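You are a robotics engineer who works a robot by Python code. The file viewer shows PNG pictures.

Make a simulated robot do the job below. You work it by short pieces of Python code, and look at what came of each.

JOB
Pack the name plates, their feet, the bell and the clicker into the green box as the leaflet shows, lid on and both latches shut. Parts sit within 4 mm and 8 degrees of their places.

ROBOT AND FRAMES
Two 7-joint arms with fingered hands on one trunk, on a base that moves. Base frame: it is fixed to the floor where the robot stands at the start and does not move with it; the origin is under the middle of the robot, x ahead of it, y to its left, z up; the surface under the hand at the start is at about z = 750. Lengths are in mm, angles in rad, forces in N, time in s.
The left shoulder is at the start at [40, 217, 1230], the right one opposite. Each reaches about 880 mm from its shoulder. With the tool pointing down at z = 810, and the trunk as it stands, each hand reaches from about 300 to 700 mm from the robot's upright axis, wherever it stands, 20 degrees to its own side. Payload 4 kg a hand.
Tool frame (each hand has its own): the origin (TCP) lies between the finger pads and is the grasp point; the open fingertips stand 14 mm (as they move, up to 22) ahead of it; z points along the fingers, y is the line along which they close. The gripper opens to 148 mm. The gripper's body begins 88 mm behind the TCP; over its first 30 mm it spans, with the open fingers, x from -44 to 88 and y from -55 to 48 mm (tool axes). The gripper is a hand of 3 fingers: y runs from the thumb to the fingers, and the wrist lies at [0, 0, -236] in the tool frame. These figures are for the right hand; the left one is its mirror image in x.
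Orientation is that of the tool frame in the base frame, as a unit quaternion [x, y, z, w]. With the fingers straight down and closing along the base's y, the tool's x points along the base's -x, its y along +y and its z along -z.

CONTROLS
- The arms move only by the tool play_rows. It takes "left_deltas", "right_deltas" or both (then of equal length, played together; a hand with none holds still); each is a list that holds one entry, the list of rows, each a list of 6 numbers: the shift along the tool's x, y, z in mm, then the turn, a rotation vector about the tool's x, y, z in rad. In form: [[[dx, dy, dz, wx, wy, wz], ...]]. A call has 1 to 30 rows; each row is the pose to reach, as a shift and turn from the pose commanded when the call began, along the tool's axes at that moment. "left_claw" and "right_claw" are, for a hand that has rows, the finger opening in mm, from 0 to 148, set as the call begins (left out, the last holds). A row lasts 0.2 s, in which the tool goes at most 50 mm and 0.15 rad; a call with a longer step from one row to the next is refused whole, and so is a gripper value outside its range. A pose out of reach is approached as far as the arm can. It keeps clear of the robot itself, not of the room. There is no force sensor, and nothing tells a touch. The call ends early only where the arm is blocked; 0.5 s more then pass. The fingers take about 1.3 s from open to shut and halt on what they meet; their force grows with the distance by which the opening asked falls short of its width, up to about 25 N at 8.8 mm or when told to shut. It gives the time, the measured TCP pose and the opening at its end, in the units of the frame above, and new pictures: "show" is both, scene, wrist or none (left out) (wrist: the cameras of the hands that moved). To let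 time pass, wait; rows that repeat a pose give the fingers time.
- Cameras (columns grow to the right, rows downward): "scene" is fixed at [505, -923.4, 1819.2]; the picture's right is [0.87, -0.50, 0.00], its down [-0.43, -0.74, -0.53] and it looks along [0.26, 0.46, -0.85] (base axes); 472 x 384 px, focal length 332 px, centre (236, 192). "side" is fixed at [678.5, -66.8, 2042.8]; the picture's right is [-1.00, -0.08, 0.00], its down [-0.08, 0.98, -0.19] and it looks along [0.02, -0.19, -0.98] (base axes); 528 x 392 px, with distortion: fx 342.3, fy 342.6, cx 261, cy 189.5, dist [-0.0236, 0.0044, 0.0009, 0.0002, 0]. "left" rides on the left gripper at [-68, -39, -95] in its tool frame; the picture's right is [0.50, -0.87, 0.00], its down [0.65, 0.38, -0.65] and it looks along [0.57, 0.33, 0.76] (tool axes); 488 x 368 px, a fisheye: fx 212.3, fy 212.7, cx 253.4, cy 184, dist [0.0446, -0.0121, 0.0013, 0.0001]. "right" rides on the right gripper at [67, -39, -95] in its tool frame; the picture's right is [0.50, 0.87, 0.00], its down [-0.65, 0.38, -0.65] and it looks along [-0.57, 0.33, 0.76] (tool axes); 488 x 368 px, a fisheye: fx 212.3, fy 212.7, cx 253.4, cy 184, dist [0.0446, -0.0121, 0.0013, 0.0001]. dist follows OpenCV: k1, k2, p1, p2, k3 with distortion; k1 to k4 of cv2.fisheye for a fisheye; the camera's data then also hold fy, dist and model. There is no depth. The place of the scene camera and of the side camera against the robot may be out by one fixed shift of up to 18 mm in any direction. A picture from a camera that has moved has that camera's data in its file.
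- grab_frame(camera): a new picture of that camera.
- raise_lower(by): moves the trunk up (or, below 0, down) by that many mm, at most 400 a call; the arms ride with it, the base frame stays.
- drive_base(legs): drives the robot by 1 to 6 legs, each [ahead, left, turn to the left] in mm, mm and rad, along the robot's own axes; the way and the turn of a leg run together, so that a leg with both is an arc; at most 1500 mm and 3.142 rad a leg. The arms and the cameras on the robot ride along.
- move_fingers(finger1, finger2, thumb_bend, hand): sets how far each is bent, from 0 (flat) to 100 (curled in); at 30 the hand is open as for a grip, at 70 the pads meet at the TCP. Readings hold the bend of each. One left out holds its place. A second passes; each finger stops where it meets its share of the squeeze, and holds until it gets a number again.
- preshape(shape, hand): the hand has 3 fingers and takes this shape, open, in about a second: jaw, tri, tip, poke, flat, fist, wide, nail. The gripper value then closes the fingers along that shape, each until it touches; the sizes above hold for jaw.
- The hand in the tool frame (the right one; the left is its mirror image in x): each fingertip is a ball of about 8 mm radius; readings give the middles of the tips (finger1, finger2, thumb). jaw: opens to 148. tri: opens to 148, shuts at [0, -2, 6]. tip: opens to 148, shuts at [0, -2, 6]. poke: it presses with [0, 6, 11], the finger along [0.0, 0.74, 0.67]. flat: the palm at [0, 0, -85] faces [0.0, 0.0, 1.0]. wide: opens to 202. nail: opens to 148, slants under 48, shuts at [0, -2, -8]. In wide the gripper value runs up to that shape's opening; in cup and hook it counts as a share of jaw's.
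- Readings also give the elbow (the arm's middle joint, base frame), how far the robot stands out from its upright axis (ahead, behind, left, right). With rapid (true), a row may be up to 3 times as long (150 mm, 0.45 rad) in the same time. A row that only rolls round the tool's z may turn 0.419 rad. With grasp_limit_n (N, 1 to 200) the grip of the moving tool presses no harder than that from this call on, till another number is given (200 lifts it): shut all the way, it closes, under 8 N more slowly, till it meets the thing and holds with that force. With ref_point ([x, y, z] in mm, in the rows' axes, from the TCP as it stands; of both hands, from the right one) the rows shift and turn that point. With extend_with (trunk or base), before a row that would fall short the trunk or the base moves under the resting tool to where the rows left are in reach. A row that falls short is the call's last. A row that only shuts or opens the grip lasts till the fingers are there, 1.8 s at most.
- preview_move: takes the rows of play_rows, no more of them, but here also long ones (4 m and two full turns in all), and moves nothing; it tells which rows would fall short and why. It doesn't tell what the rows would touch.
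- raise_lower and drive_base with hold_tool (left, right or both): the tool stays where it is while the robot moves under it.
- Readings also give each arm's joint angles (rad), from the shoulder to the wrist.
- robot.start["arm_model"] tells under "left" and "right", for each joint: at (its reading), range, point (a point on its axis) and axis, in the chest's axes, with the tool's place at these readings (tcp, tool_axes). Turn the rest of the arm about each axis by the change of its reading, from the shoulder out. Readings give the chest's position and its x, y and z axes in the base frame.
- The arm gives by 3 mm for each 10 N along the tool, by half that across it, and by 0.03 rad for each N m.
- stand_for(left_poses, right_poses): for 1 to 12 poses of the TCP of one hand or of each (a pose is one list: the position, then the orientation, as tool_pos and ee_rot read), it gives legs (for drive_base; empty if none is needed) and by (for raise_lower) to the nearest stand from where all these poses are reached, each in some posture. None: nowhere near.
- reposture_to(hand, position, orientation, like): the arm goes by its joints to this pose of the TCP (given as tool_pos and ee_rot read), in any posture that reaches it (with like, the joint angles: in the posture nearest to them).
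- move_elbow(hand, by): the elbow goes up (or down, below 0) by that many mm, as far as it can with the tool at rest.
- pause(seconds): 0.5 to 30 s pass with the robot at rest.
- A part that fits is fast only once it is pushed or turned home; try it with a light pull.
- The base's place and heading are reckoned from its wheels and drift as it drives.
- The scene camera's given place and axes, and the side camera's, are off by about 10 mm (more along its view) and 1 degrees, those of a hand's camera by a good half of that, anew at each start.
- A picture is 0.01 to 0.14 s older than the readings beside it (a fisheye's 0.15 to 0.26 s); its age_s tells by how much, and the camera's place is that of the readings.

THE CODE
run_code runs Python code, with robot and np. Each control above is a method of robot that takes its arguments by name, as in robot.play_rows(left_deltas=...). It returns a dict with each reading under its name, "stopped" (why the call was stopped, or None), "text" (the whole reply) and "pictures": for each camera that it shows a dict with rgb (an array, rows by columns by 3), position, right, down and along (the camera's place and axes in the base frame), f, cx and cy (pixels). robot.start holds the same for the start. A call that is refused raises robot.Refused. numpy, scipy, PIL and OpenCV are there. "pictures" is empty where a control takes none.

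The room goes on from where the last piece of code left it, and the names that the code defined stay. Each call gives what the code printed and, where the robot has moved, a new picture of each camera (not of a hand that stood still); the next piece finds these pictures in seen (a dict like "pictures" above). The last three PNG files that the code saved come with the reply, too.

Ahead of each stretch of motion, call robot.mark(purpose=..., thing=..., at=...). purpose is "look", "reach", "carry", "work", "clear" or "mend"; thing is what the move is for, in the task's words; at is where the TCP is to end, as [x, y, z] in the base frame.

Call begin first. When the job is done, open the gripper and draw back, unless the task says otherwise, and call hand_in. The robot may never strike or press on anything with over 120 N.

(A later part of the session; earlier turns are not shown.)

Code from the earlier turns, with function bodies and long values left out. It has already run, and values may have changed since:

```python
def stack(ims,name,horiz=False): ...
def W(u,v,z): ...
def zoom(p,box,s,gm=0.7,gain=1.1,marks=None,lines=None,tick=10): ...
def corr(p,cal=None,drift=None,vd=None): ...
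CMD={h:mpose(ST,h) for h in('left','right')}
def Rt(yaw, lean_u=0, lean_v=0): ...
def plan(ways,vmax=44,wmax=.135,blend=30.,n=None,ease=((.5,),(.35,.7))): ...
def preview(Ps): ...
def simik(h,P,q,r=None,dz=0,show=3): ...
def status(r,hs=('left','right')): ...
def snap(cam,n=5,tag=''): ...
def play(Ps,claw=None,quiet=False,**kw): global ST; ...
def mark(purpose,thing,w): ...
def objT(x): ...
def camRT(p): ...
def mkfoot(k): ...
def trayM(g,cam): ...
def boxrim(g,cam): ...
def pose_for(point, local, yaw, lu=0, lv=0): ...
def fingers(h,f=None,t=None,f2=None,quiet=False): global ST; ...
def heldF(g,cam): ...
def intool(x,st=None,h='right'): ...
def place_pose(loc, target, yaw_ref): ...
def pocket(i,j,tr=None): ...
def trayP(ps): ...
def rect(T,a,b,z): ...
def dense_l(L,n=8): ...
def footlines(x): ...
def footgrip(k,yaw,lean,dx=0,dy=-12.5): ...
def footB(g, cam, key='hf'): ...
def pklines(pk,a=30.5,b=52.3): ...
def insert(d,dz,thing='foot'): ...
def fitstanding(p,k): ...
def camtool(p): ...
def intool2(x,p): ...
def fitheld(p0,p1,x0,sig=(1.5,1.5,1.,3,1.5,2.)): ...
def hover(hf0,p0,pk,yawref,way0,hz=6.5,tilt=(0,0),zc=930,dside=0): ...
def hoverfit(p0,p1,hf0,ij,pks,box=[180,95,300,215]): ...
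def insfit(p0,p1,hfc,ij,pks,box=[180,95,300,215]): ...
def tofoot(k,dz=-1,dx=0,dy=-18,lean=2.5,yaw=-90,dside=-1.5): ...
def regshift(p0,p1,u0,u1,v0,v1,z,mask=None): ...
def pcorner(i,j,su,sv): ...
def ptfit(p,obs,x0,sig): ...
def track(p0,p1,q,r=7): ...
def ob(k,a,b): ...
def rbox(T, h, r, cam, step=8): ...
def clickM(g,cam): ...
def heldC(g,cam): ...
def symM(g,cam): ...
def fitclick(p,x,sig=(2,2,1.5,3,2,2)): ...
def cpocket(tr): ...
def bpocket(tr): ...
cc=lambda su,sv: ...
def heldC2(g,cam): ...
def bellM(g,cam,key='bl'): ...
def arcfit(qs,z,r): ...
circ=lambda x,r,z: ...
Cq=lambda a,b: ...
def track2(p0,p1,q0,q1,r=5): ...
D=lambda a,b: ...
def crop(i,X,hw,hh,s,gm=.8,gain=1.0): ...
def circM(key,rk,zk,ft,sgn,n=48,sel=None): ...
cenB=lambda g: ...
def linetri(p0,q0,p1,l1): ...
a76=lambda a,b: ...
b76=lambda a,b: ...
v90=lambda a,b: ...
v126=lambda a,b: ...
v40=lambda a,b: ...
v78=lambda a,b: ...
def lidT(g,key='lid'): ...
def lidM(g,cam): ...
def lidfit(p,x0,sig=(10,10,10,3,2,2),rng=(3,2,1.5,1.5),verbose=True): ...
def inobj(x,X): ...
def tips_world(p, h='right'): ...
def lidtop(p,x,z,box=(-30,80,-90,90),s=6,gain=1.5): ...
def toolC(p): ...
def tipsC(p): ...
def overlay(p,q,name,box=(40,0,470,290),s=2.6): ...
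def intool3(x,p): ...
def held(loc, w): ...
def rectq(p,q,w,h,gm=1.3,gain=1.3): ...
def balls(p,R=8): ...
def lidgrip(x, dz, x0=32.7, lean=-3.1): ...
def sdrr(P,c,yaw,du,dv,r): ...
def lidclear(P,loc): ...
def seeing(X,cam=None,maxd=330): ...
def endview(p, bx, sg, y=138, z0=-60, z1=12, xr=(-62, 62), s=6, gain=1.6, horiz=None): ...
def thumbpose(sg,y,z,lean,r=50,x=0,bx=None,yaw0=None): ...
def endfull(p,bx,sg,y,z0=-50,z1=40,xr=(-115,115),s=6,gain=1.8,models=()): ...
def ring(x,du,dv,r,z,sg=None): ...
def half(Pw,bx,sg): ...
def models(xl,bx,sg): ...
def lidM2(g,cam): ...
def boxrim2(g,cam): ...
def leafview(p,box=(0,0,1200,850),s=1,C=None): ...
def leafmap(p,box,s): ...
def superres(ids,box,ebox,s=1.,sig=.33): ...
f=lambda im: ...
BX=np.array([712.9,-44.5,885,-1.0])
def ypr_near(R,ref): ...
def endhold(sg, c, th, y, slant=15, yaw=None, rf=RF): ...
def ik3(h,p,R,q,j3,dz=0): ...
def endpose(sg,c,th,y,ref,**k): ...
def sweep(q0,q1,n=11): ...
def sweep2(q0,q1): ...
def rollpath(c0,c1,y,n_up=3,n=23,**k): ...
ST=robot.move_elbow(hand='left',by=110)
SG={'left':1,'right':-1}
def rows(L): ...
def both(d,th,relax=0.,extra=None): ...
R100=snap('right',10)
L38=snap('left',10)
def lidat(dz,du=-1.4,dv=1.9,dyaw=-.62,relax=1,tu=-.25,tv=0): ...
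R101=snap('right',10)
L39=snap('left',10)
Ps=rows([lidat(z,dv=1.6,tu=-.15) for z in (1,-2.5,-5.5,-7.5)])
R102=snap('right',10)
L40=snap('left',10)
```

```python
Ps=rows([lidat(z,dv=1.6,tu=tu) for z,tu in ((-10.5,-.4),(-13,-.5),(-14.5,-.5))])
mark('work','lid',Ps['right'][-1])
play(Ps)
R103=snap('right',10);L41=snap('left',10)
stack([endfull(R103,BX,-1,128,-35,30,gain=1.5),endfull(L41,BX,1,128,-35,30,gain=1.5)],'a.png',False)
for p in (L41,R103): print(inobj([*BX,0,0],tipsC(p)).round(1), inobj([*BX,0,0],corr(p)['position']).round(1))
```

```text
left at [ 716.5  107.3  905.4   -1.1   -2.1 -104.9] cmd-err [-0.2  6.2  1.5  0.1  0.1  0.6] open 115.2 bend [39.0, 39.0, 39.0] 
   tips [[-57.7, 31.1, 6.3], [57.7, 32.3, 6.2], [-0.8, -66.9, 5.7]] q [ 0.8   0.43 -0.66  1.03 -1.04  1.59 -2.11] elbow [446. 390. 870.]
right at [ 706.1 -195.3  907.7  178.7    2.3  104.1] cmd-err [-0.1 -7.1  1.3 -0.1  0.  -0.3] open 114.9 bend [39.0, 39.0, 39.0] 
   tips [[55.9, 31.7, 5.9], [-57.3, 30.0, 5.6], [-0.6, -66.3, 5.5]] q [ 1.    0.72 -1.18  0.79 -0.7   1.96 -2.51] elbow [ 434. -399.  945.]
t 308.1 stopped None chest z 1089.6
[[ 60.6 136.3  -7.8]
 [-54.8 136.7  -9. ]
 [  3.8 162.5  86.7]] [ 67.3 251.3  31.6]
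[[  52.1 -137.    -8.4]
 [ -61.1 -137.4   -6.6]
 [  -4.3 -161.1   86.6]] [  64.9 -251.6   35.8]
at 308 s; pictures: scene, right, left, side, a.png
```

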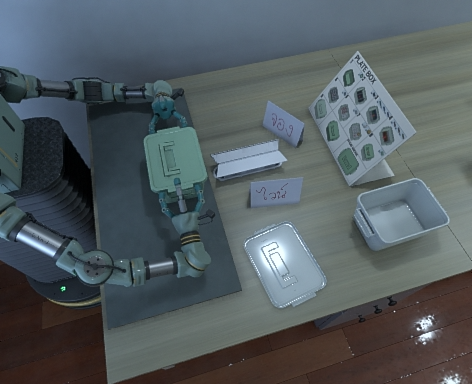

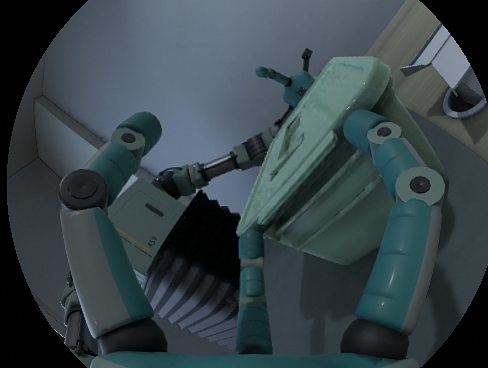

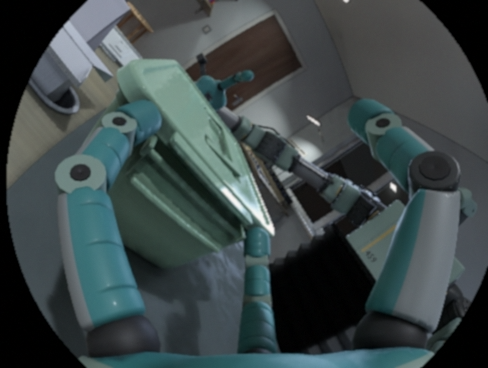

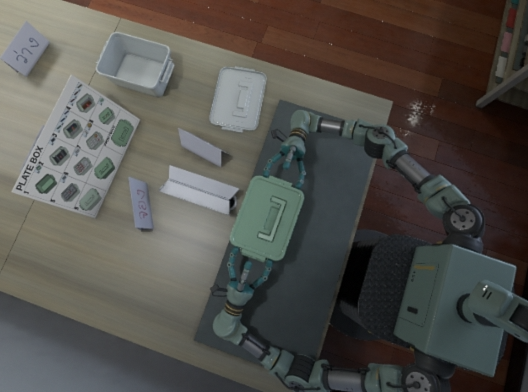

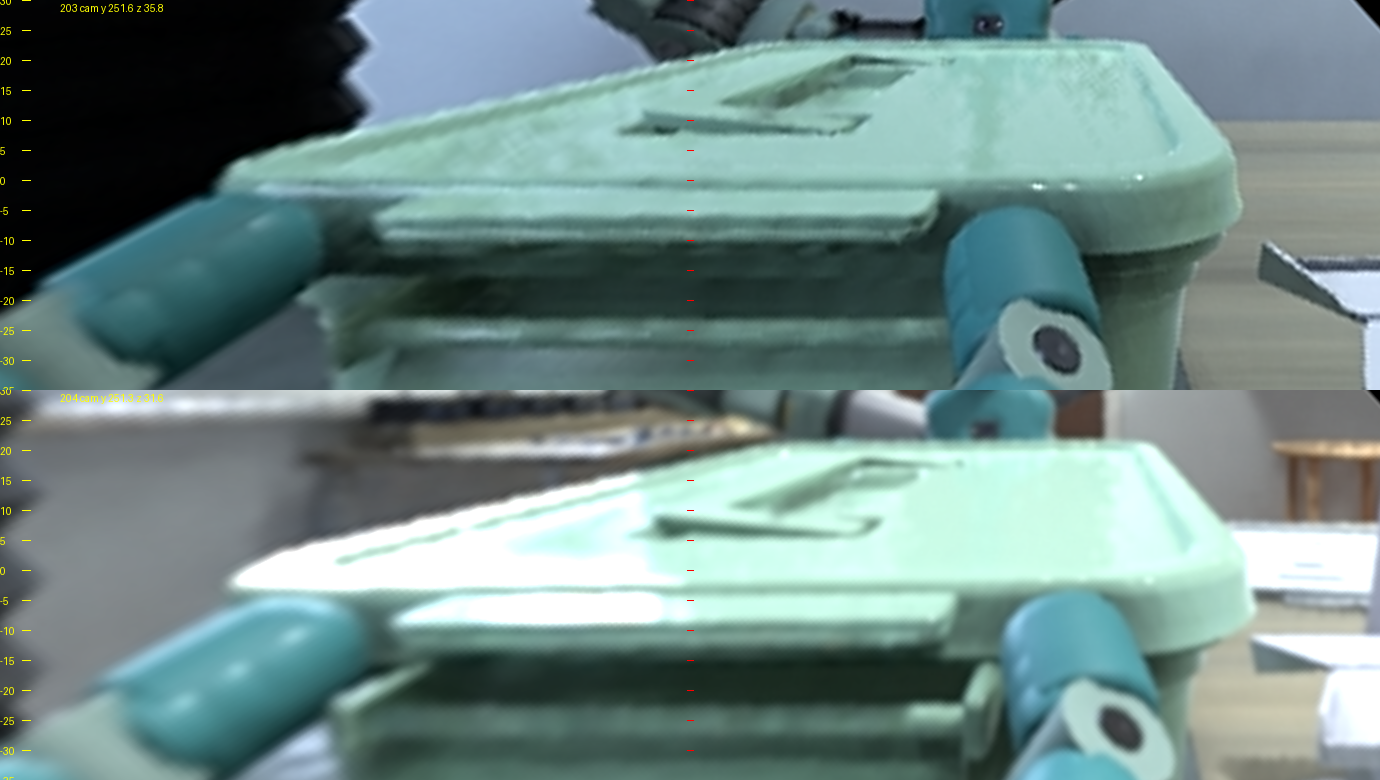

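```python
Ps=rows([lidat(z,dv=1.6,tu=-.4,relax=rx) for z,rx in ((-13,7),(-11.5,16),(-12,27),(-14,33))])
mark('clear','lid',Ps['right'][-1])
play(Ps)
R104=snap('right',10);L42=snap('left',10);S80=snap('scene',10)
stack([endfull(R104,BX,-1,128,-45,25,gain=1.6),endfull(L42,BX,1,128,-45,25,gain=1.6)],'a.png',False)
for p in (L42,R104): print(inobj([*BX,0,0],tipsC(p)).round(1), inobj([*BX,0,0],corr(p)['position']).round(1))
```

```text
left at [ 716.6  134.8  904.8   -1.    -2.3 -105.5] cmd-err [-0.8  1.7  0.4  0.2 -0.  -0.1] open 116.6 bend [39.0, 38.0, 39.0] 
   tips [[-56.9, 32.7, 5.8], [56.2, 32.7, 5.7], [-0.8, -66.9, 5.7]] q [ 0.8   0.47 -0.66  0.99 -1.04  1.66 -2.15] elbow [444. 401. 874.]
right at [ 705.3 -219.3  908.   178.4    2.5  104.4] cmd-err [-0.3  0.9  1.1 -0.4  0.2 -0.2] open 116.4 bend [39.0, 39.0, 39.0] 
   tips [[56.8, 33.7, 5.8], [-57.3, 32.9, 5.9], [-0.6, -66.3, 5.5]] q [ 1.02  0.7  -1.19  0.66 -0.77  2.11 -2.59] elbow [ 440. -398.  942.]
t 310.2 stopped None chest z 1089.6
[[ 57.5 162.9 -10.5]
 [-55.6 163.7 -10.4]
 [  1.7 190.   85.5]] [ 65.1 278.3  29.5]
[[  54.  -161.7   -9.6]
 [ -60.1 -161.1   -8.7]
 [  -3.4 -186.7   87.2]] [  65.6 -276.9   35.7]
at 310 s; pictures: scene, right, left, side, a.png
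```

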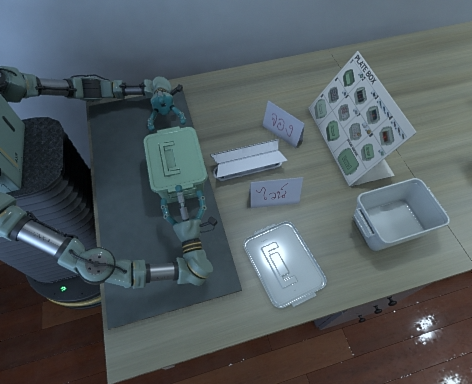

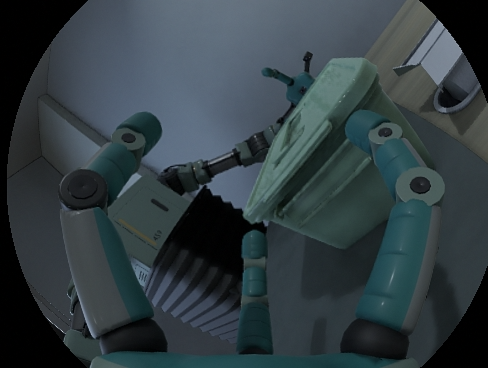

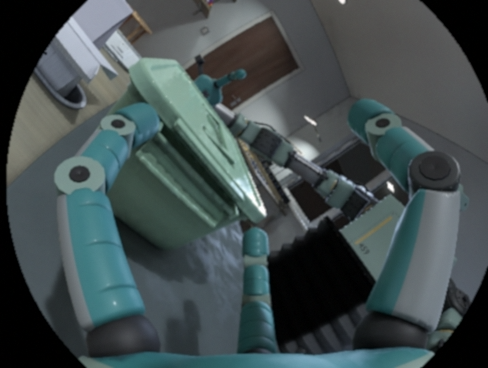

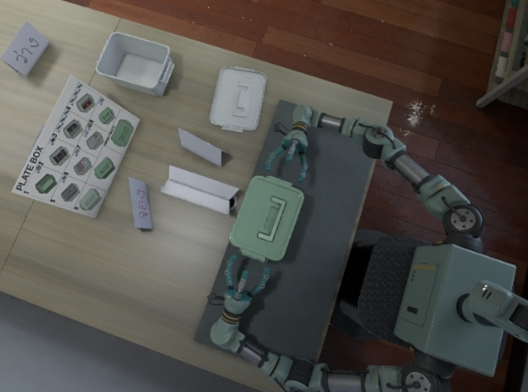

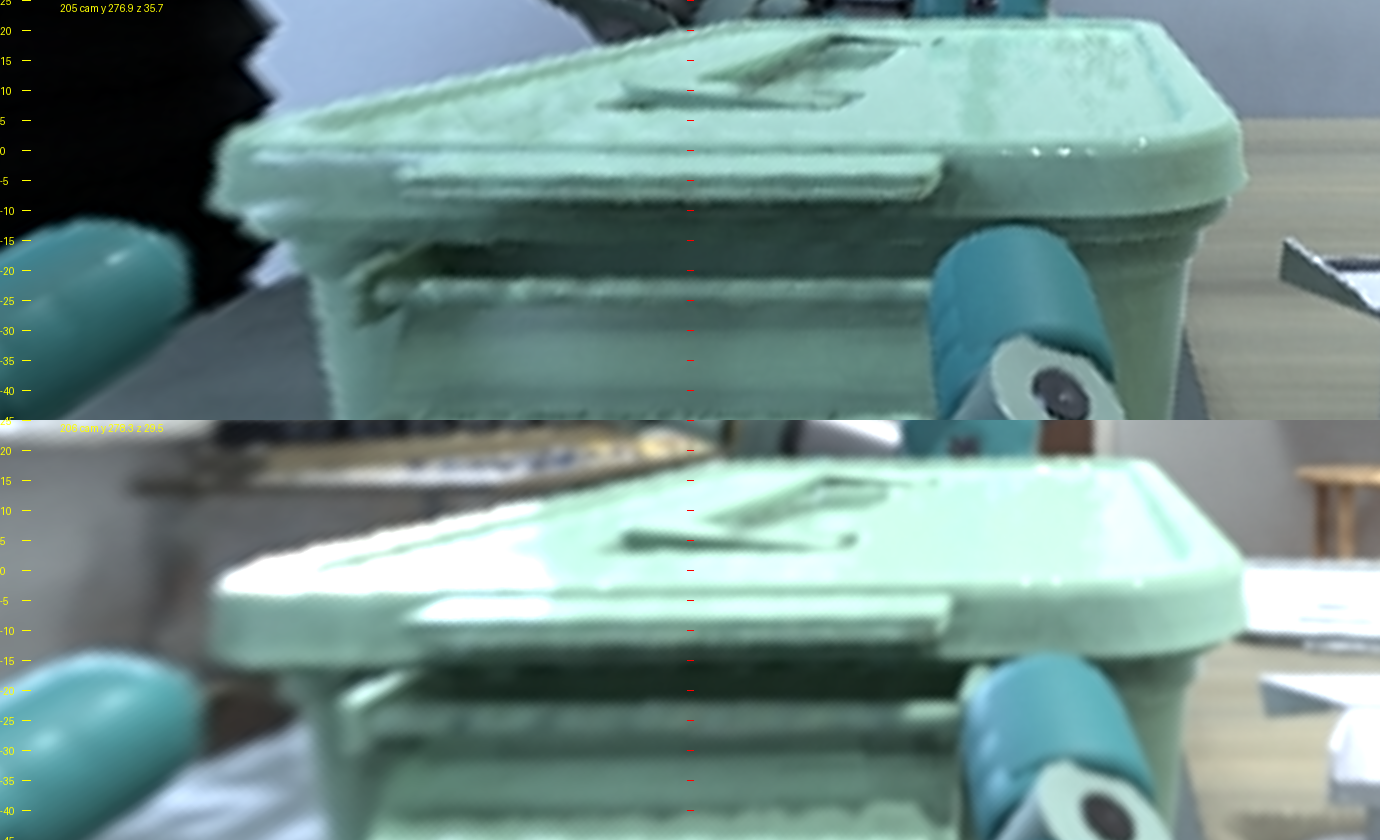

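```python
BA_=np.array([712.9,-44.5,883.0,-1.0])   # the box as the arms reach it
RFL=29.5
def fpose(h,y,z,lean,x=0,rf=None):
    sg=SG[h];a=np.radians(BA_[3]);c=np.array([BA_[0]+x*np.cos(a),BA_[1]+x*np.sin(a),BA_[2]+z])
    return endpose(sg,c,180,y,0 if sg>0 else 180,slant=lean-90,yaw=BA_[3],rf=RFL if rf is None else rf)
def tipsat(h,w,rt=66,rf=None):
    rf=RFL if rf is None else rf
    return inobj([*BA_,0,0],W(*w[:3])+np.array([[.866*rf,rf/2,6],[-.866*rf,rf/2,6],[0,-rt,6]])@Rt(*w[3:]).T)
wr=[fpose('right',168,-30,78),fpose('right',153,-50,60)];wl=[fpose('left',168,-32,92),fpose('left',160,-52,86),fpose('left',145,-51,85)]
Ps=plan({'right':wr,'left':wl},vmax=25,blend=12)
for h in SG:
    print(h,[tipsat(h,w)[[0,2],1:].round().ravel().tolist() for w in Ps[h]]);simik(h,Ps[h],ST[h+'_joint angles'],show=4)
r=preview(Ps)
```

```text
left [[168.0, 3.0, 187.0, 82.0], [168.0, -8.0, 182.0, 71.0], [168.0, -19.0, 177.0, 61.0], [168.0, -31.0, 171.0, 50.0], [164.0, -42.0, 163.0, 39.0], [157.0, -51.0, 152.0, 30.0], [149.0, -51.0, 142.0, 29.0], [145.0, -51.0, 138.0, 29.0]]
0 [ 717.  133.  899.   -1.   -2. -104.] [ 0.81  0.46 -0.67  0.97 -1.06  1.66 -2.16] elbow [447. 401. 876.] err 0.0
4 [716. 125. 856.  -1.  -2. -89.] [ 0.84  0.51 -0.77  1.04 -1.19  1.56 -2.05] elbow [447. 416. 888.] err 0.0
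7 [716. 105. 847.  -1.  -1. -85.] [ 0.85  0.5  -0.8   1.09 -1.23  1.48 -1.97] elbow [450. 412. 888.] err 0.0
right [[-167.0, 6.0, -182.0, 85.0], [-167.0, -5.0, -173.0, 75.0], [-167.0, -16.0, -164.0, 65.0], [-168.0, -26.0, -155.0, 54.0], [-165.0, -35.0, -142.0, 43.0], [-159.0, -42.0, -128.0, 32.0], [-155.0, -47.0, -118.0, 24.0], [-153.0, -50.0, -113.0, 20.0]]
0 [ 706. -220.  902.  179.    2.  101.] [ 1.05  0.7  -1.21  0.62 -0.82  2.13 -2.61] elbow [ 445. -391.  950.] err 0.0
4 [ 710. -211.  864.  179.    1.   74.] [ 1.17  0.82 -1.33  0.9  -0.97  1.73 -2.28] elbow [ 434. -425.  992.] err 0.0
7 [ 710. -195.  849.  179.    1.   60.] [ 1.26  0.85 -1.4   1.09 -1.1   1.52 -2.03] elbow [ 433. -433. 1014.] err 0.0
every row is in reach
left fingertips at the last pose, as now bent (base frame): [[774.0, -88.0, 815.0], [664.0, -58.0, 815.0], [717.0, -81.0, 913.0]]
right fingertips at the last pose, as now bent (base frame): [[694.0, -387.0, 817.0], [584.0, -357.0, 817.0], [652.0, -324.0, 903.0]]
at 310 s; pictures: scene, side
```

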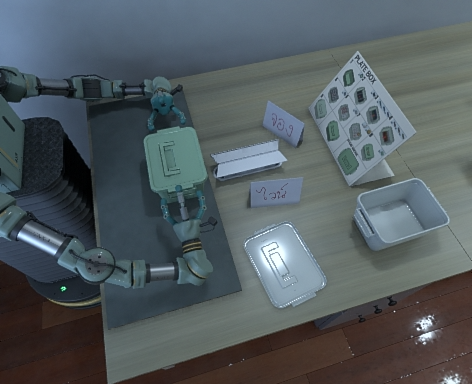

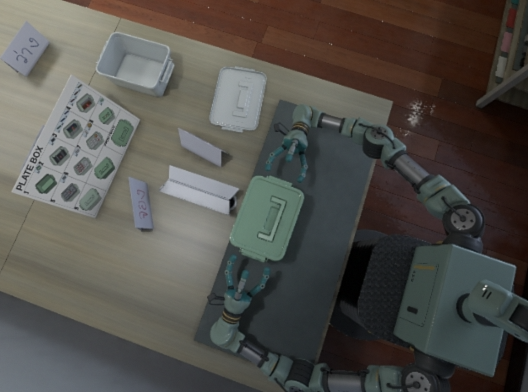

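```python
mark('work','lid',fpose('right',153,-65,60))
fingers('right',58,quiet=True);fingers('left',58,quiet=True);status(ST,['left','right'])
wr=[fpose('right',168,-28,78),fpose('right',153,-48,60),fpose('right',153,-65,60)]
Ps=plan({'right':wr,'left':wl},vmax=25,blend=8,ease=((.5,),(.2,.35,.6)))
play(Ps)
R105=snap('right',10);L43=snap('left',10)
stack([endfull(R105,BX,-1,135,-60,25,gain=1.6),endfull(L43,BX,1,135,-60,25,gain=1.6)],'a.png',False)
for p in (L43,R105): print(inobj([*BX,0,0],tipsC(p)).round(1), inobj([*BX,0,0],corr(p)['position']).round(1))
```

```text
left at [ 716.5  134.6  904.8   -1.    -2.3 -105.5] cmd-err [-0.9  1.6  0.4  0.2 -0.  -0.1] open 72.0 bend [57.0, 56.0, 41.0] 
   tips [[-28.2, 17.4, 6.1], [28.9, 17.1, 6.0], [-0.8, -66.9, 5.7]] q [ 0.8   0.47 -0.66  0.99 -1.04  1.66 -2.15] elbow [444. 401. 874.]
right at [ 705.1 -219.4  908.   178.4    2.5  104.4] cmd-err [-0.4  0.8  1.1 -0.4  0.2 -0.2] open 72.6 bend [57.0, 57.0, 41.0] 
   tips [[27.8, 15.5, 5.1], [-28.2, 15.8, 5.7], [-0.6, -66.3, 5.5]] q [ 1.02  0.71 -1.19  0.67 -0.77  2.11 -2.59] elbow [ 439. -394.  946.]
t 312.2 stopped None chest z 1089.6
right at [ 710.  -194.2  834.9  178.8    1.    60.5] cmd-err [-0.3  1.1  1.1 -0.2  0.   0.6] open 73.2 bend [57.0, 57.0, 41.0] 
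   tips [[27.8, 15.5, 5.1], [-28.2, 15.8, 5.7], [0.2, -66.2, 5.6]] q [ 1.25  0.85 -1.43  1.1  -1.06  1.49 -2.05] elbow [ 431. -433. 1012.]
left at [715.7 108.1 847.6  -1.4  -1.7 -84.9] cmd-err [ 0.2  2.9  0.4 -0.4 -0.2  0.1] open 71.8 bend [57.0, 57.0, 41.0] 
   tips [[-28.9, 16.6, 6.2], [27.4, 16.1, 5.7], [-0.8, -66.9, 5.7]] q [ 0.85  0.52 -0.79  1.11 -1.23  1.48 -1.97] elbow [446. 414. 891.]
t 314.4 stopped None chest z 1090.6
[[ 28.1 144.7 -54.2]
 [-28.2 145.3 -53.8]
 [ -0.2 138.   29. ]] [ 63.1 240.4   7.9]
[[  28.4 -153.7  -66.6]
 [ -27.6 -153.3  -67.2]
 [   0.8 -113.     4.3]] [  69.6 -213.3   30. ]
at 314 s; pictures: scene, right, left, side, a.png
```

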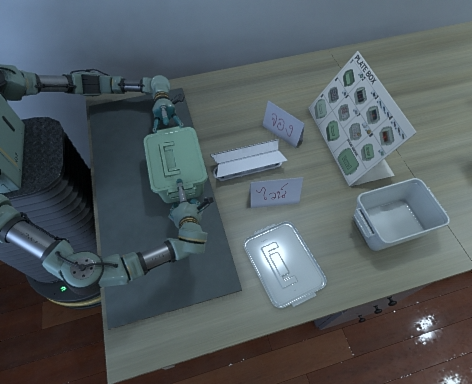

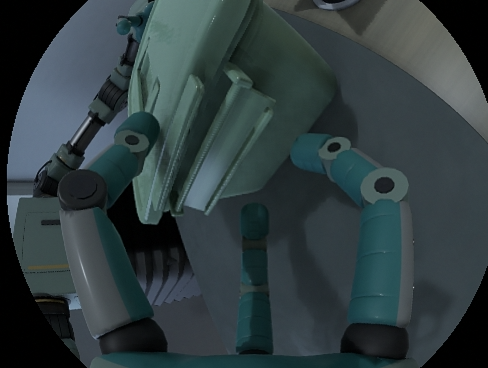

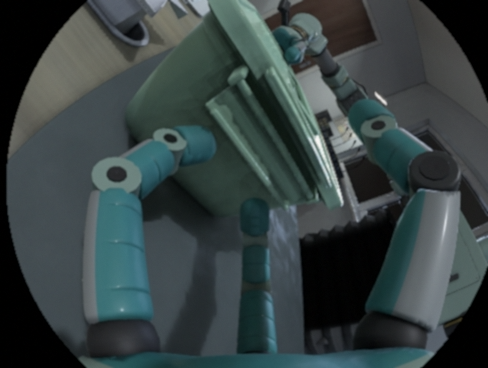

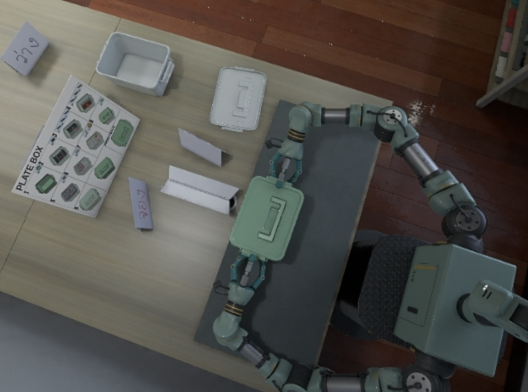

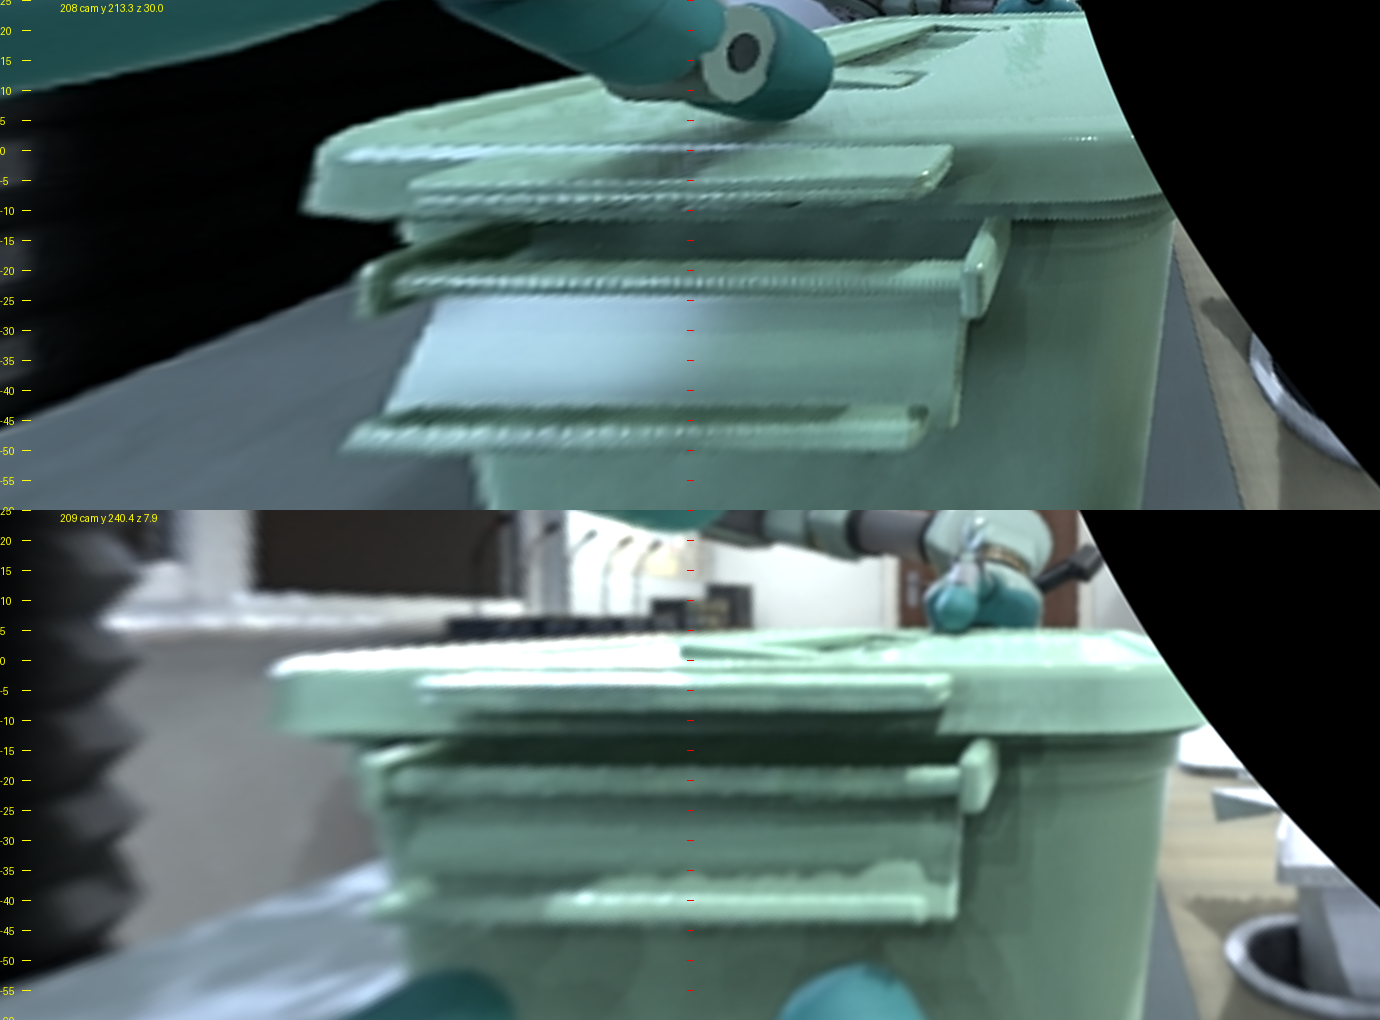

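```python
HY,HZ=135.2,-18.8
def arc(h,phi,rho,lean=None,x=0):
    lean=np.interp(phi,[20,170],[85,45]) if lean is None else lean
    return fpose(h,HY+rho*np.sin(np.radians(phi)),HZ-rho*np.cos(np.radians(phi)),lean,x)
pr=[fpose('right',153,-69.5,60),fpose('right',153,-62,60),fpose('right',151,-56,66),fpose('right',148,-53,73),fpose('right',146,-52,80),fpose('right',145,-51,85)]
print([tipsat('right',w)[[0,2],1:].round().ravel().tolist() for w in pr])
play({'right':np.array(pr)})
R106=snap('right',10);L44=snap('left',10)
stack([endfull(R106,BX,-1,135,-60,25,gain=1.6),endfull(L44,BX,1,135,-60,25,gain=1.6)],'a.png',False)
for p in (L44,R106): print(inobj([*BX,0,0],tipsC(p)).round(1), inobj([*BX,0,0],corr(p)['position']).round(1))
```

```text
[[-153.0, -70.0, -113.0, 0.0], [-153.0, -62.0, -113.0, 8.0], [-151.0, -56.0, -118.0, 18.0], [-148.0, -53.0, -124.0, 24.0], [-146.0, -52.0, -132.0, 28.0], [-145.0, -51.0, -138.0, 29.0]]
right at [ 709.5 -193.2  847.2  179.2    1.1   85. ] cmd-err [-0.8  1.  -0.   0.2 -0.4  0. ] open 72.1 bend [57.0, 57.0, 41.0] 
   tips [[27.8, 15.5, 5.1], [-28.2, 15.8, 5.7], [-0.2, -66.3, 5.5]] q [ 1.07  0.74 -1.29  0.79 -0.86  1.82 -2.44] elbow [ 439. -404.  961.]
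t 316.1 stopped None chest z 1090.6
[[ 28.  145.  -54.1]
 [-28.3 145.7 -53.7]
 [ -0.3 138.3  29. ]] [ 63.  240.8   7.9]
[[  29.2 -145.3  -53.8]
 [ -26.8 -144.8  -54.1]
 [   1.3 -137.8   27.7]] [  70.7 -239.5    9.3]
at 316 s; pictures: scene, right, side, a.png
```

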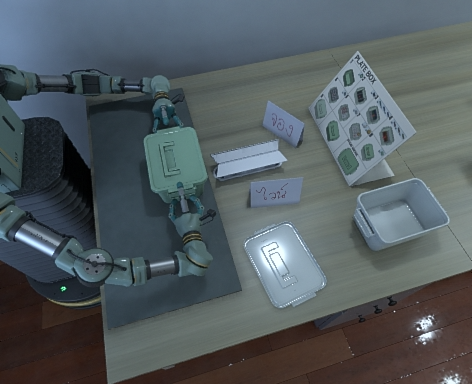

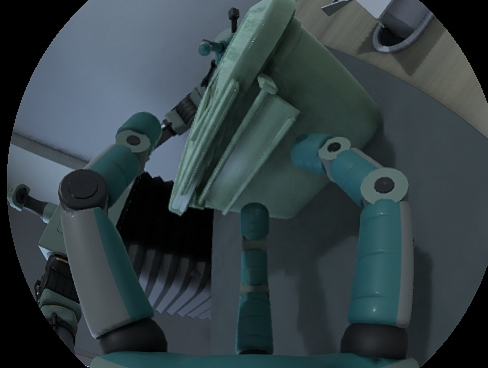

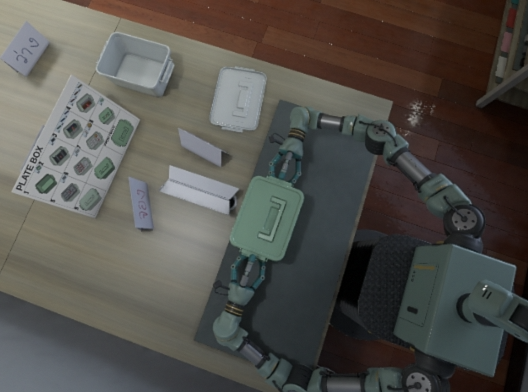

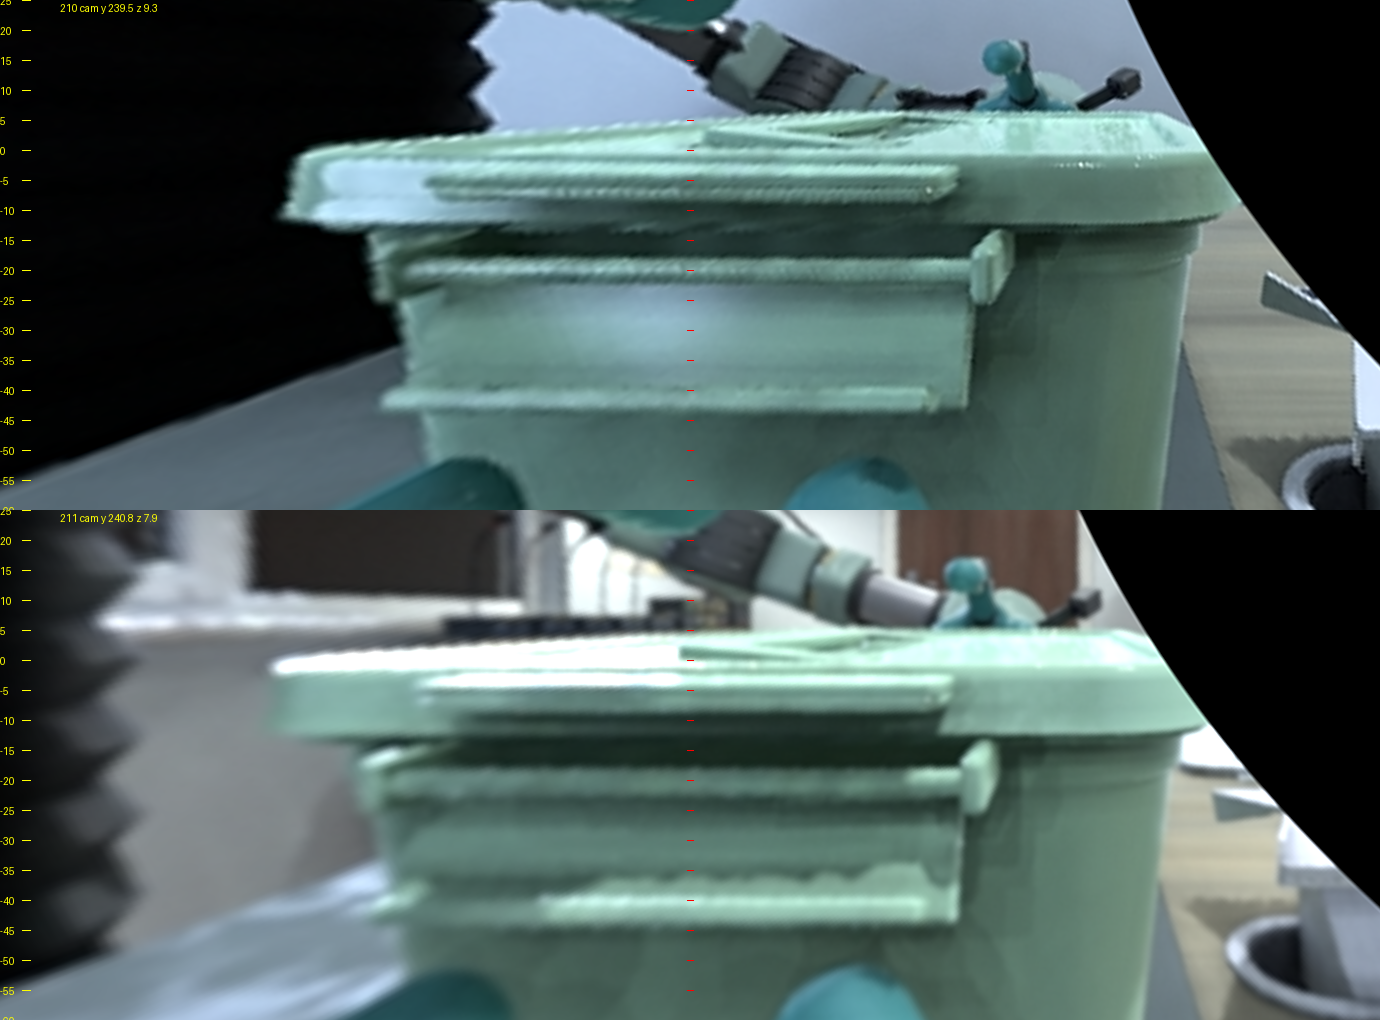

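```python
mark('work','latches',arc('right',175,24))
S1=[(18,29),(23,26),(34,25.2),(47,24.8),(61,24.8),(74,24.8),(84,24.8)]
play({h:np.array([arc(h,*a) for a in S1]) for h in SG})
R107=snap('right',10);L45=snap('left',10)
stack([endfull(R107,BX,-1,145,-60,25,gain=1.6),endfull(L45,BX,1,145,-60,25,gain=1.6)],'a.png',False)
def rep(*ps):
    for p in ps:
        t=inobj([*BA_,0,0],tipsC(p))[:2];y=np.abs(t[:,1])-HY;z=t[:,2]-HZ;print(p['cam'],'x',t[:,0].round(1),'rho',np.hypot(y,z).round(1),'phi',np.degrees(np.arctan2(y,-z)).round()%360)
rep(L45,R107)
```

```text
left at [715.6 122.3 881.1  -0.8  -0.9 -67.2] cmd-err [-0.1  7.   3.6  0.2  0.3  0.7] open 67.5 bend [58.0, 58.0, 41.0] 
   tips [[-27.6, 12.3, 5.3], [28.5, 12.2, 4.8], [-0.8, -66.9, 5.7]] q [ 1.02  0.63 -0.92  1.31 -1.41  1.41 -1.62] elbow [458. 450. 945.]
right at [ 708.4 -209.9  878.6  178.4    1.7   67.6] cmd-err [-1.7 -5.5  1.1 -0.6  0.5 -0.4] open 67.2 bend [58.0, 59.0, 41.0] 
   tips [[28.9, 10.9, 4.7], [-27.5, 12.2, 4.5], [-0.2, -66.3, 5.5]] q [ 1.24  0.88 -1.36  1.07 -1.01  1.6  -2.11] elbow [ 420. -444. 1016.]
t 318.1 stopped None chest z 1090.6
left x [ 27.5 -28.6] rho [28.  28.4] phi [95. 95.]
right x [ 28.9 -27.5] rho [22.4 23. ] phi [94. 91.]
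at 319 s; pictures: scene, right, left, side, a.png
```

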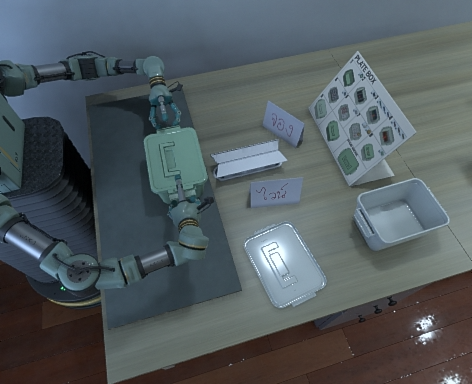

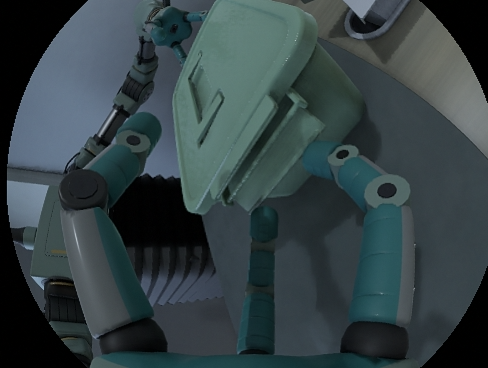

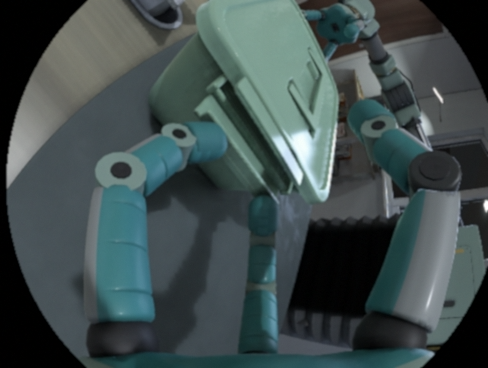

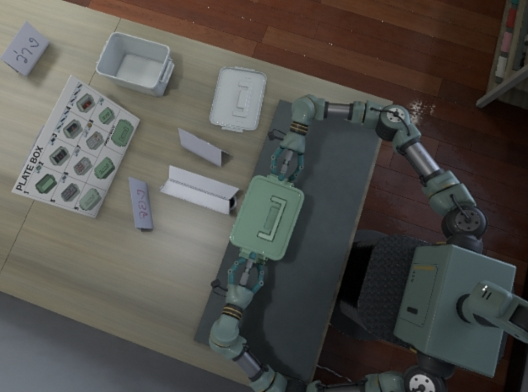

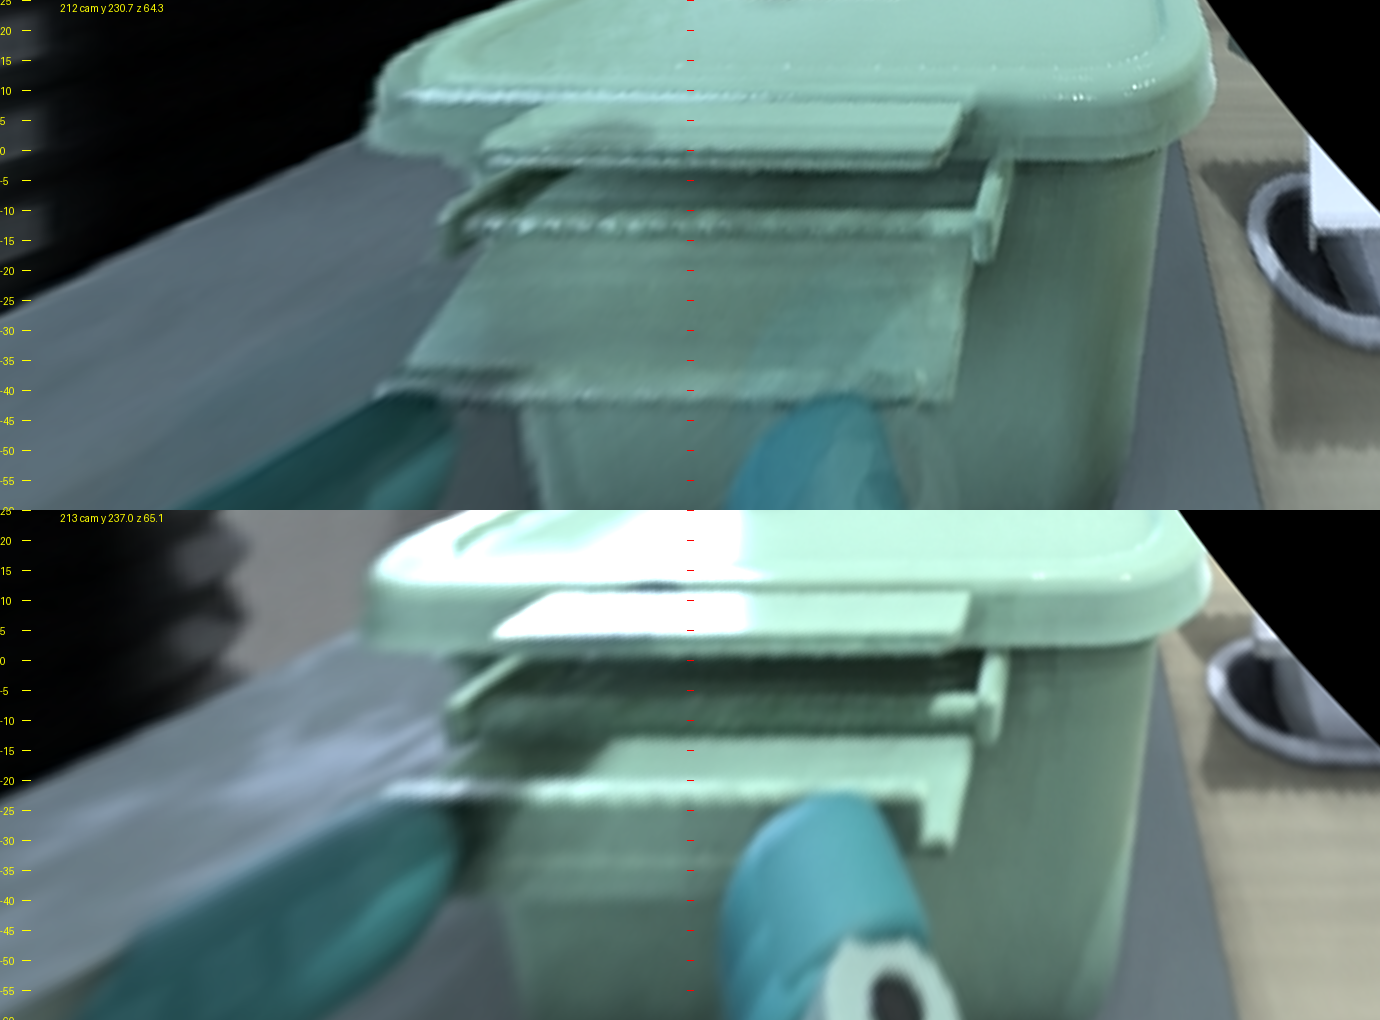

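```python
R107=snap('right',10);L45=snap('left',10)
stack([endfull(R107,BX,-1,145,-60,25,gain=1.6),endfull(L45,BX,1,145,-60,25,gain=1.6)],'a.png',False)
stack([zoom(corr(R107),[190,70,380,240],4.2,.8,1.2),zoom(corr(L45),[130,70,320,240],4.2,.8,1.2)],'b.png',True)
r=robot.preview_move(right_deltas=[[[0,0,0,0,0,0]]]);print(r['text'])
rep(L45,R107)
```

```text
every row is in reach
right fingertips at the last pose, as now bent (base frame): [[667.0, -380.0, 850.0], [610.0, -365.0, 850.0], [647.0, -341.0, 937.0]]
left x [ 27.5 -28.6] rho [28.  28.4] phi [95. 95.]
right x [ 28.9 -27.5] rho [22.4 23. ] phi [94. 91.]
at 319 s; pictures: scene, side, a.png, b.png
```

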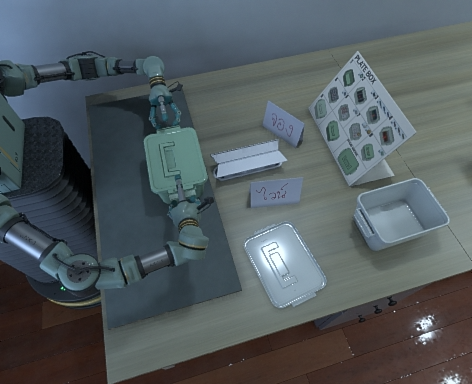

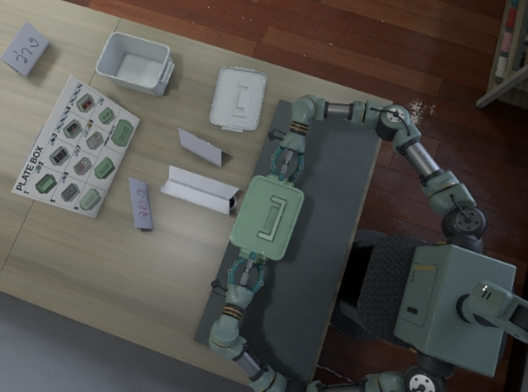

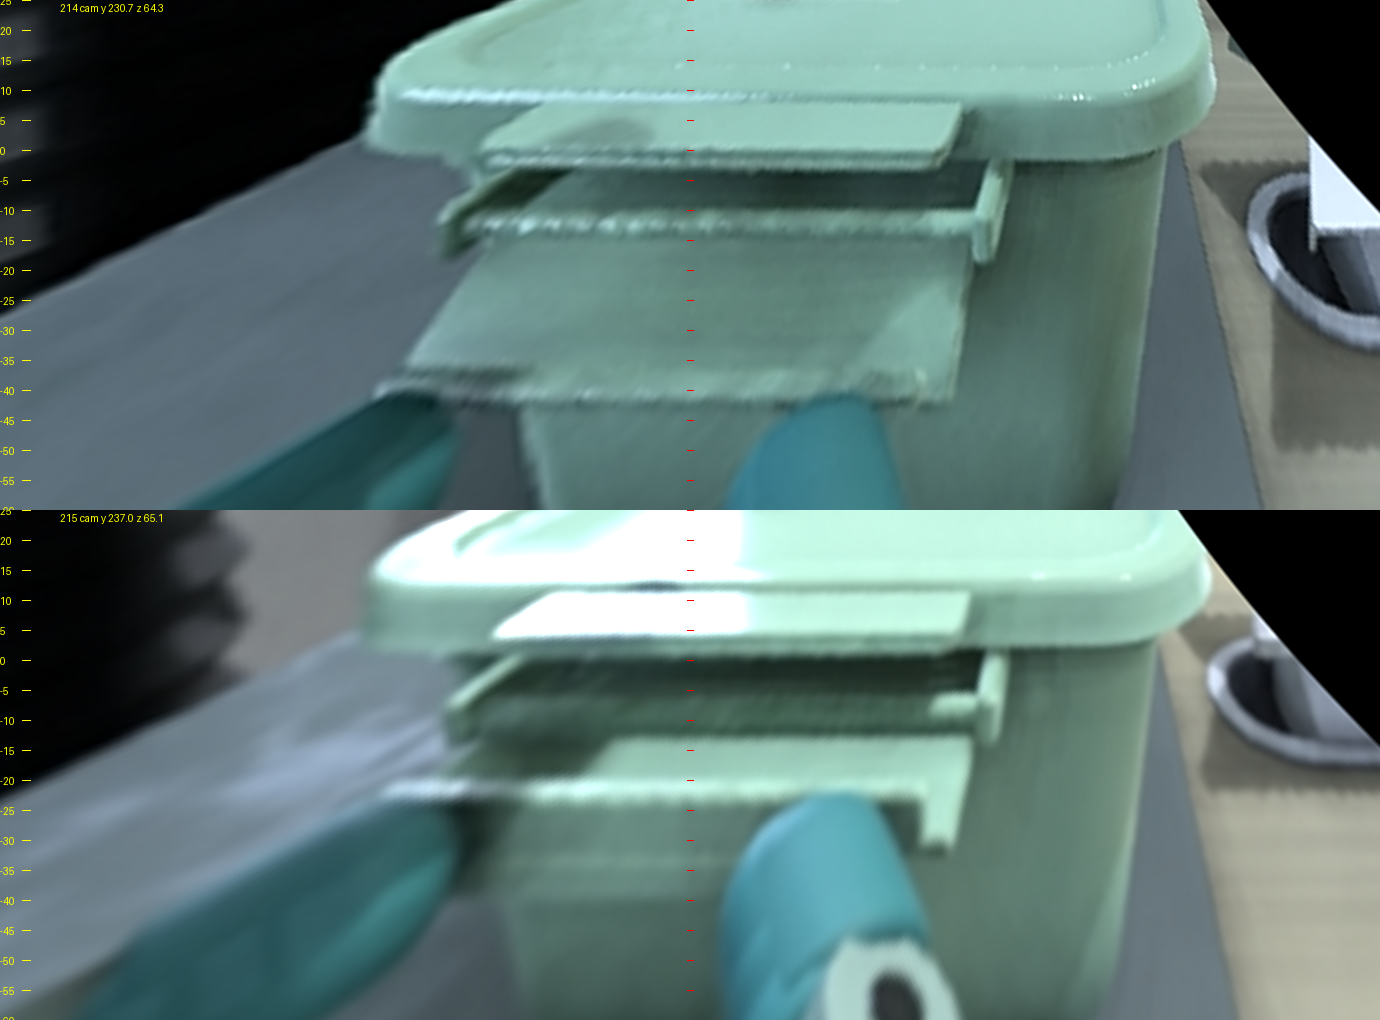

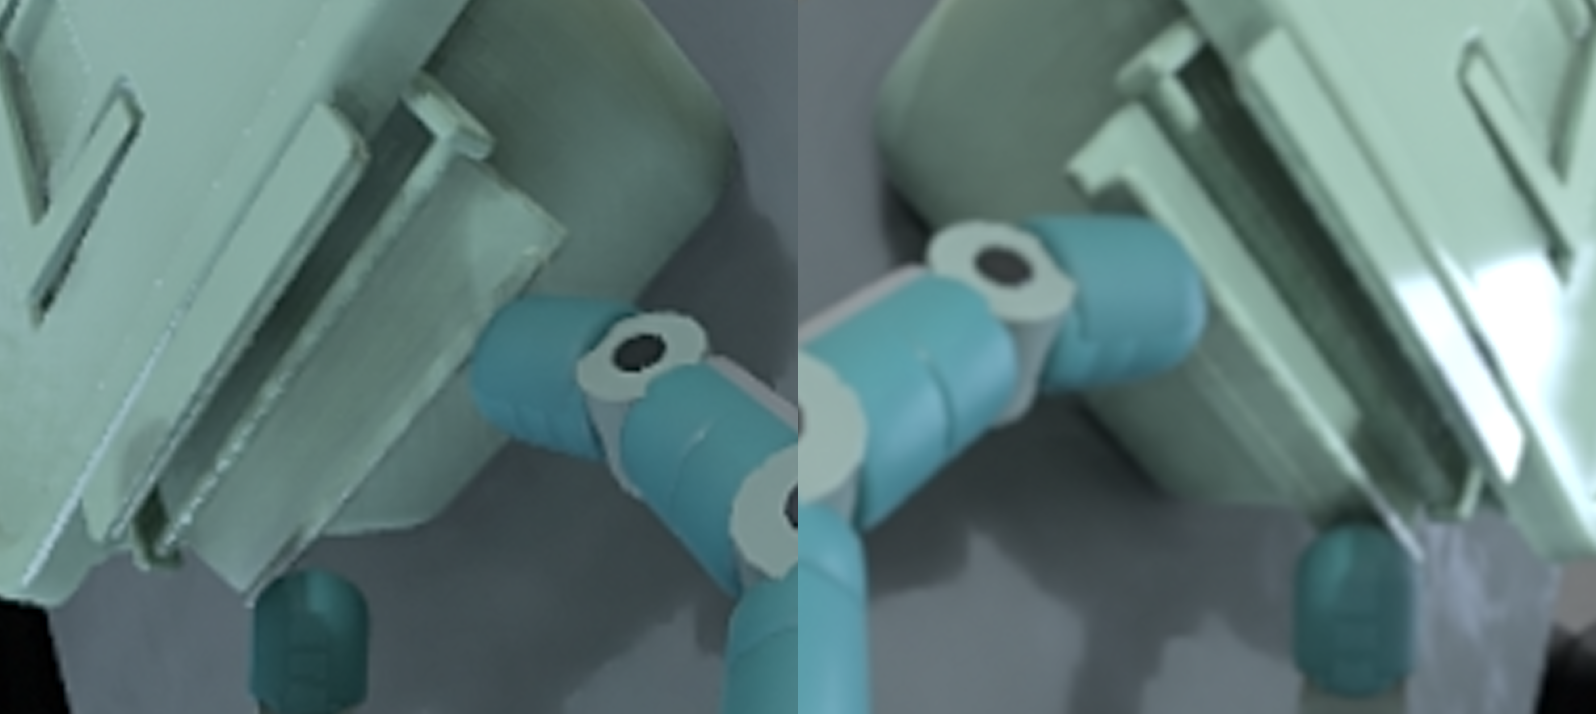

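```python
import re,ast
def tipsnow(h):
    t=robot.preview_move(**{h+'_deltas':[[[0,0,0,0,0,0]]]})['text'];X=np.array(ast.literal_eval(t[t.index('[['):t.index(']]')+2]));p,R=CMD[h];return (X-p)@R
for h in SG: print(h,tipsnow(h).round(1))
LP=np.array([[-2.2,-3.7],[4.3,-20.4],[3.0,-17.],[10.3,-14.4],[10.3,-17.6],[4.3,-20.4],[-13.2,-24.4]]);LX=[45,45,40,40,40,40,31]
def latchlines(sg,th,bx,hy=HY,hz=HZ):
    a=np.radians(th);Rm=np.array([[np.cos(a),-np.sin(a)],[np.sin(a),np.cos(a)]]);Q=LP@Rm.T+[hy,hz];T=objT([*bx,0,0]);out=[]
    for k in (0,1,3,6): out.append(T(np.stack([np.linspace(-LX[k],LX[k],12),np.full(12,sg*Q[k,0]),np.full(12,Q[k,1])],1)))
    for s_ in (1,-1): out.append(T(np.array([[s_*LX[k],sg*Q[k,0],Q[k,1]] for k in (0,1)])))
    out.append(T(np.stack([np.linspace(-50,50,12),np.full(12,sg*hy),np.full(12,hz)],1)))
    return out
def ballsT(p,T_):
    pp,R=toolC(p);q=dict(p);q['st']=dict(p['st']);q['st'][p['cam']+'_fingertips']=np.array(T_).tolist();return balls(q)
stack([zoom(corr(R107),[190,70,380,240],4.2,.8,1.2,lines=latchlines(-1,25,BA_)+ballsT(R107,tipsnow('right'))),zoom(corr(L45),[130,70,320,240],4.2,.8,1.2,lines=latchlines(1,62,BA_)+ballsT(L45,tipsnow('left')))],'b.png',True)
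```

```text
left [[-25.6   3.2   1.5]
 [ 27.6   4.6   0.7]
 [ -0.1 -65.9   4.3]]
right [[ 29.1  26.4   8. ]
 [-29.9  26.5   7.8]
 [ -0.4 -66.4   5.5]]
at 319 s; pictures: scene, side, b.png
```

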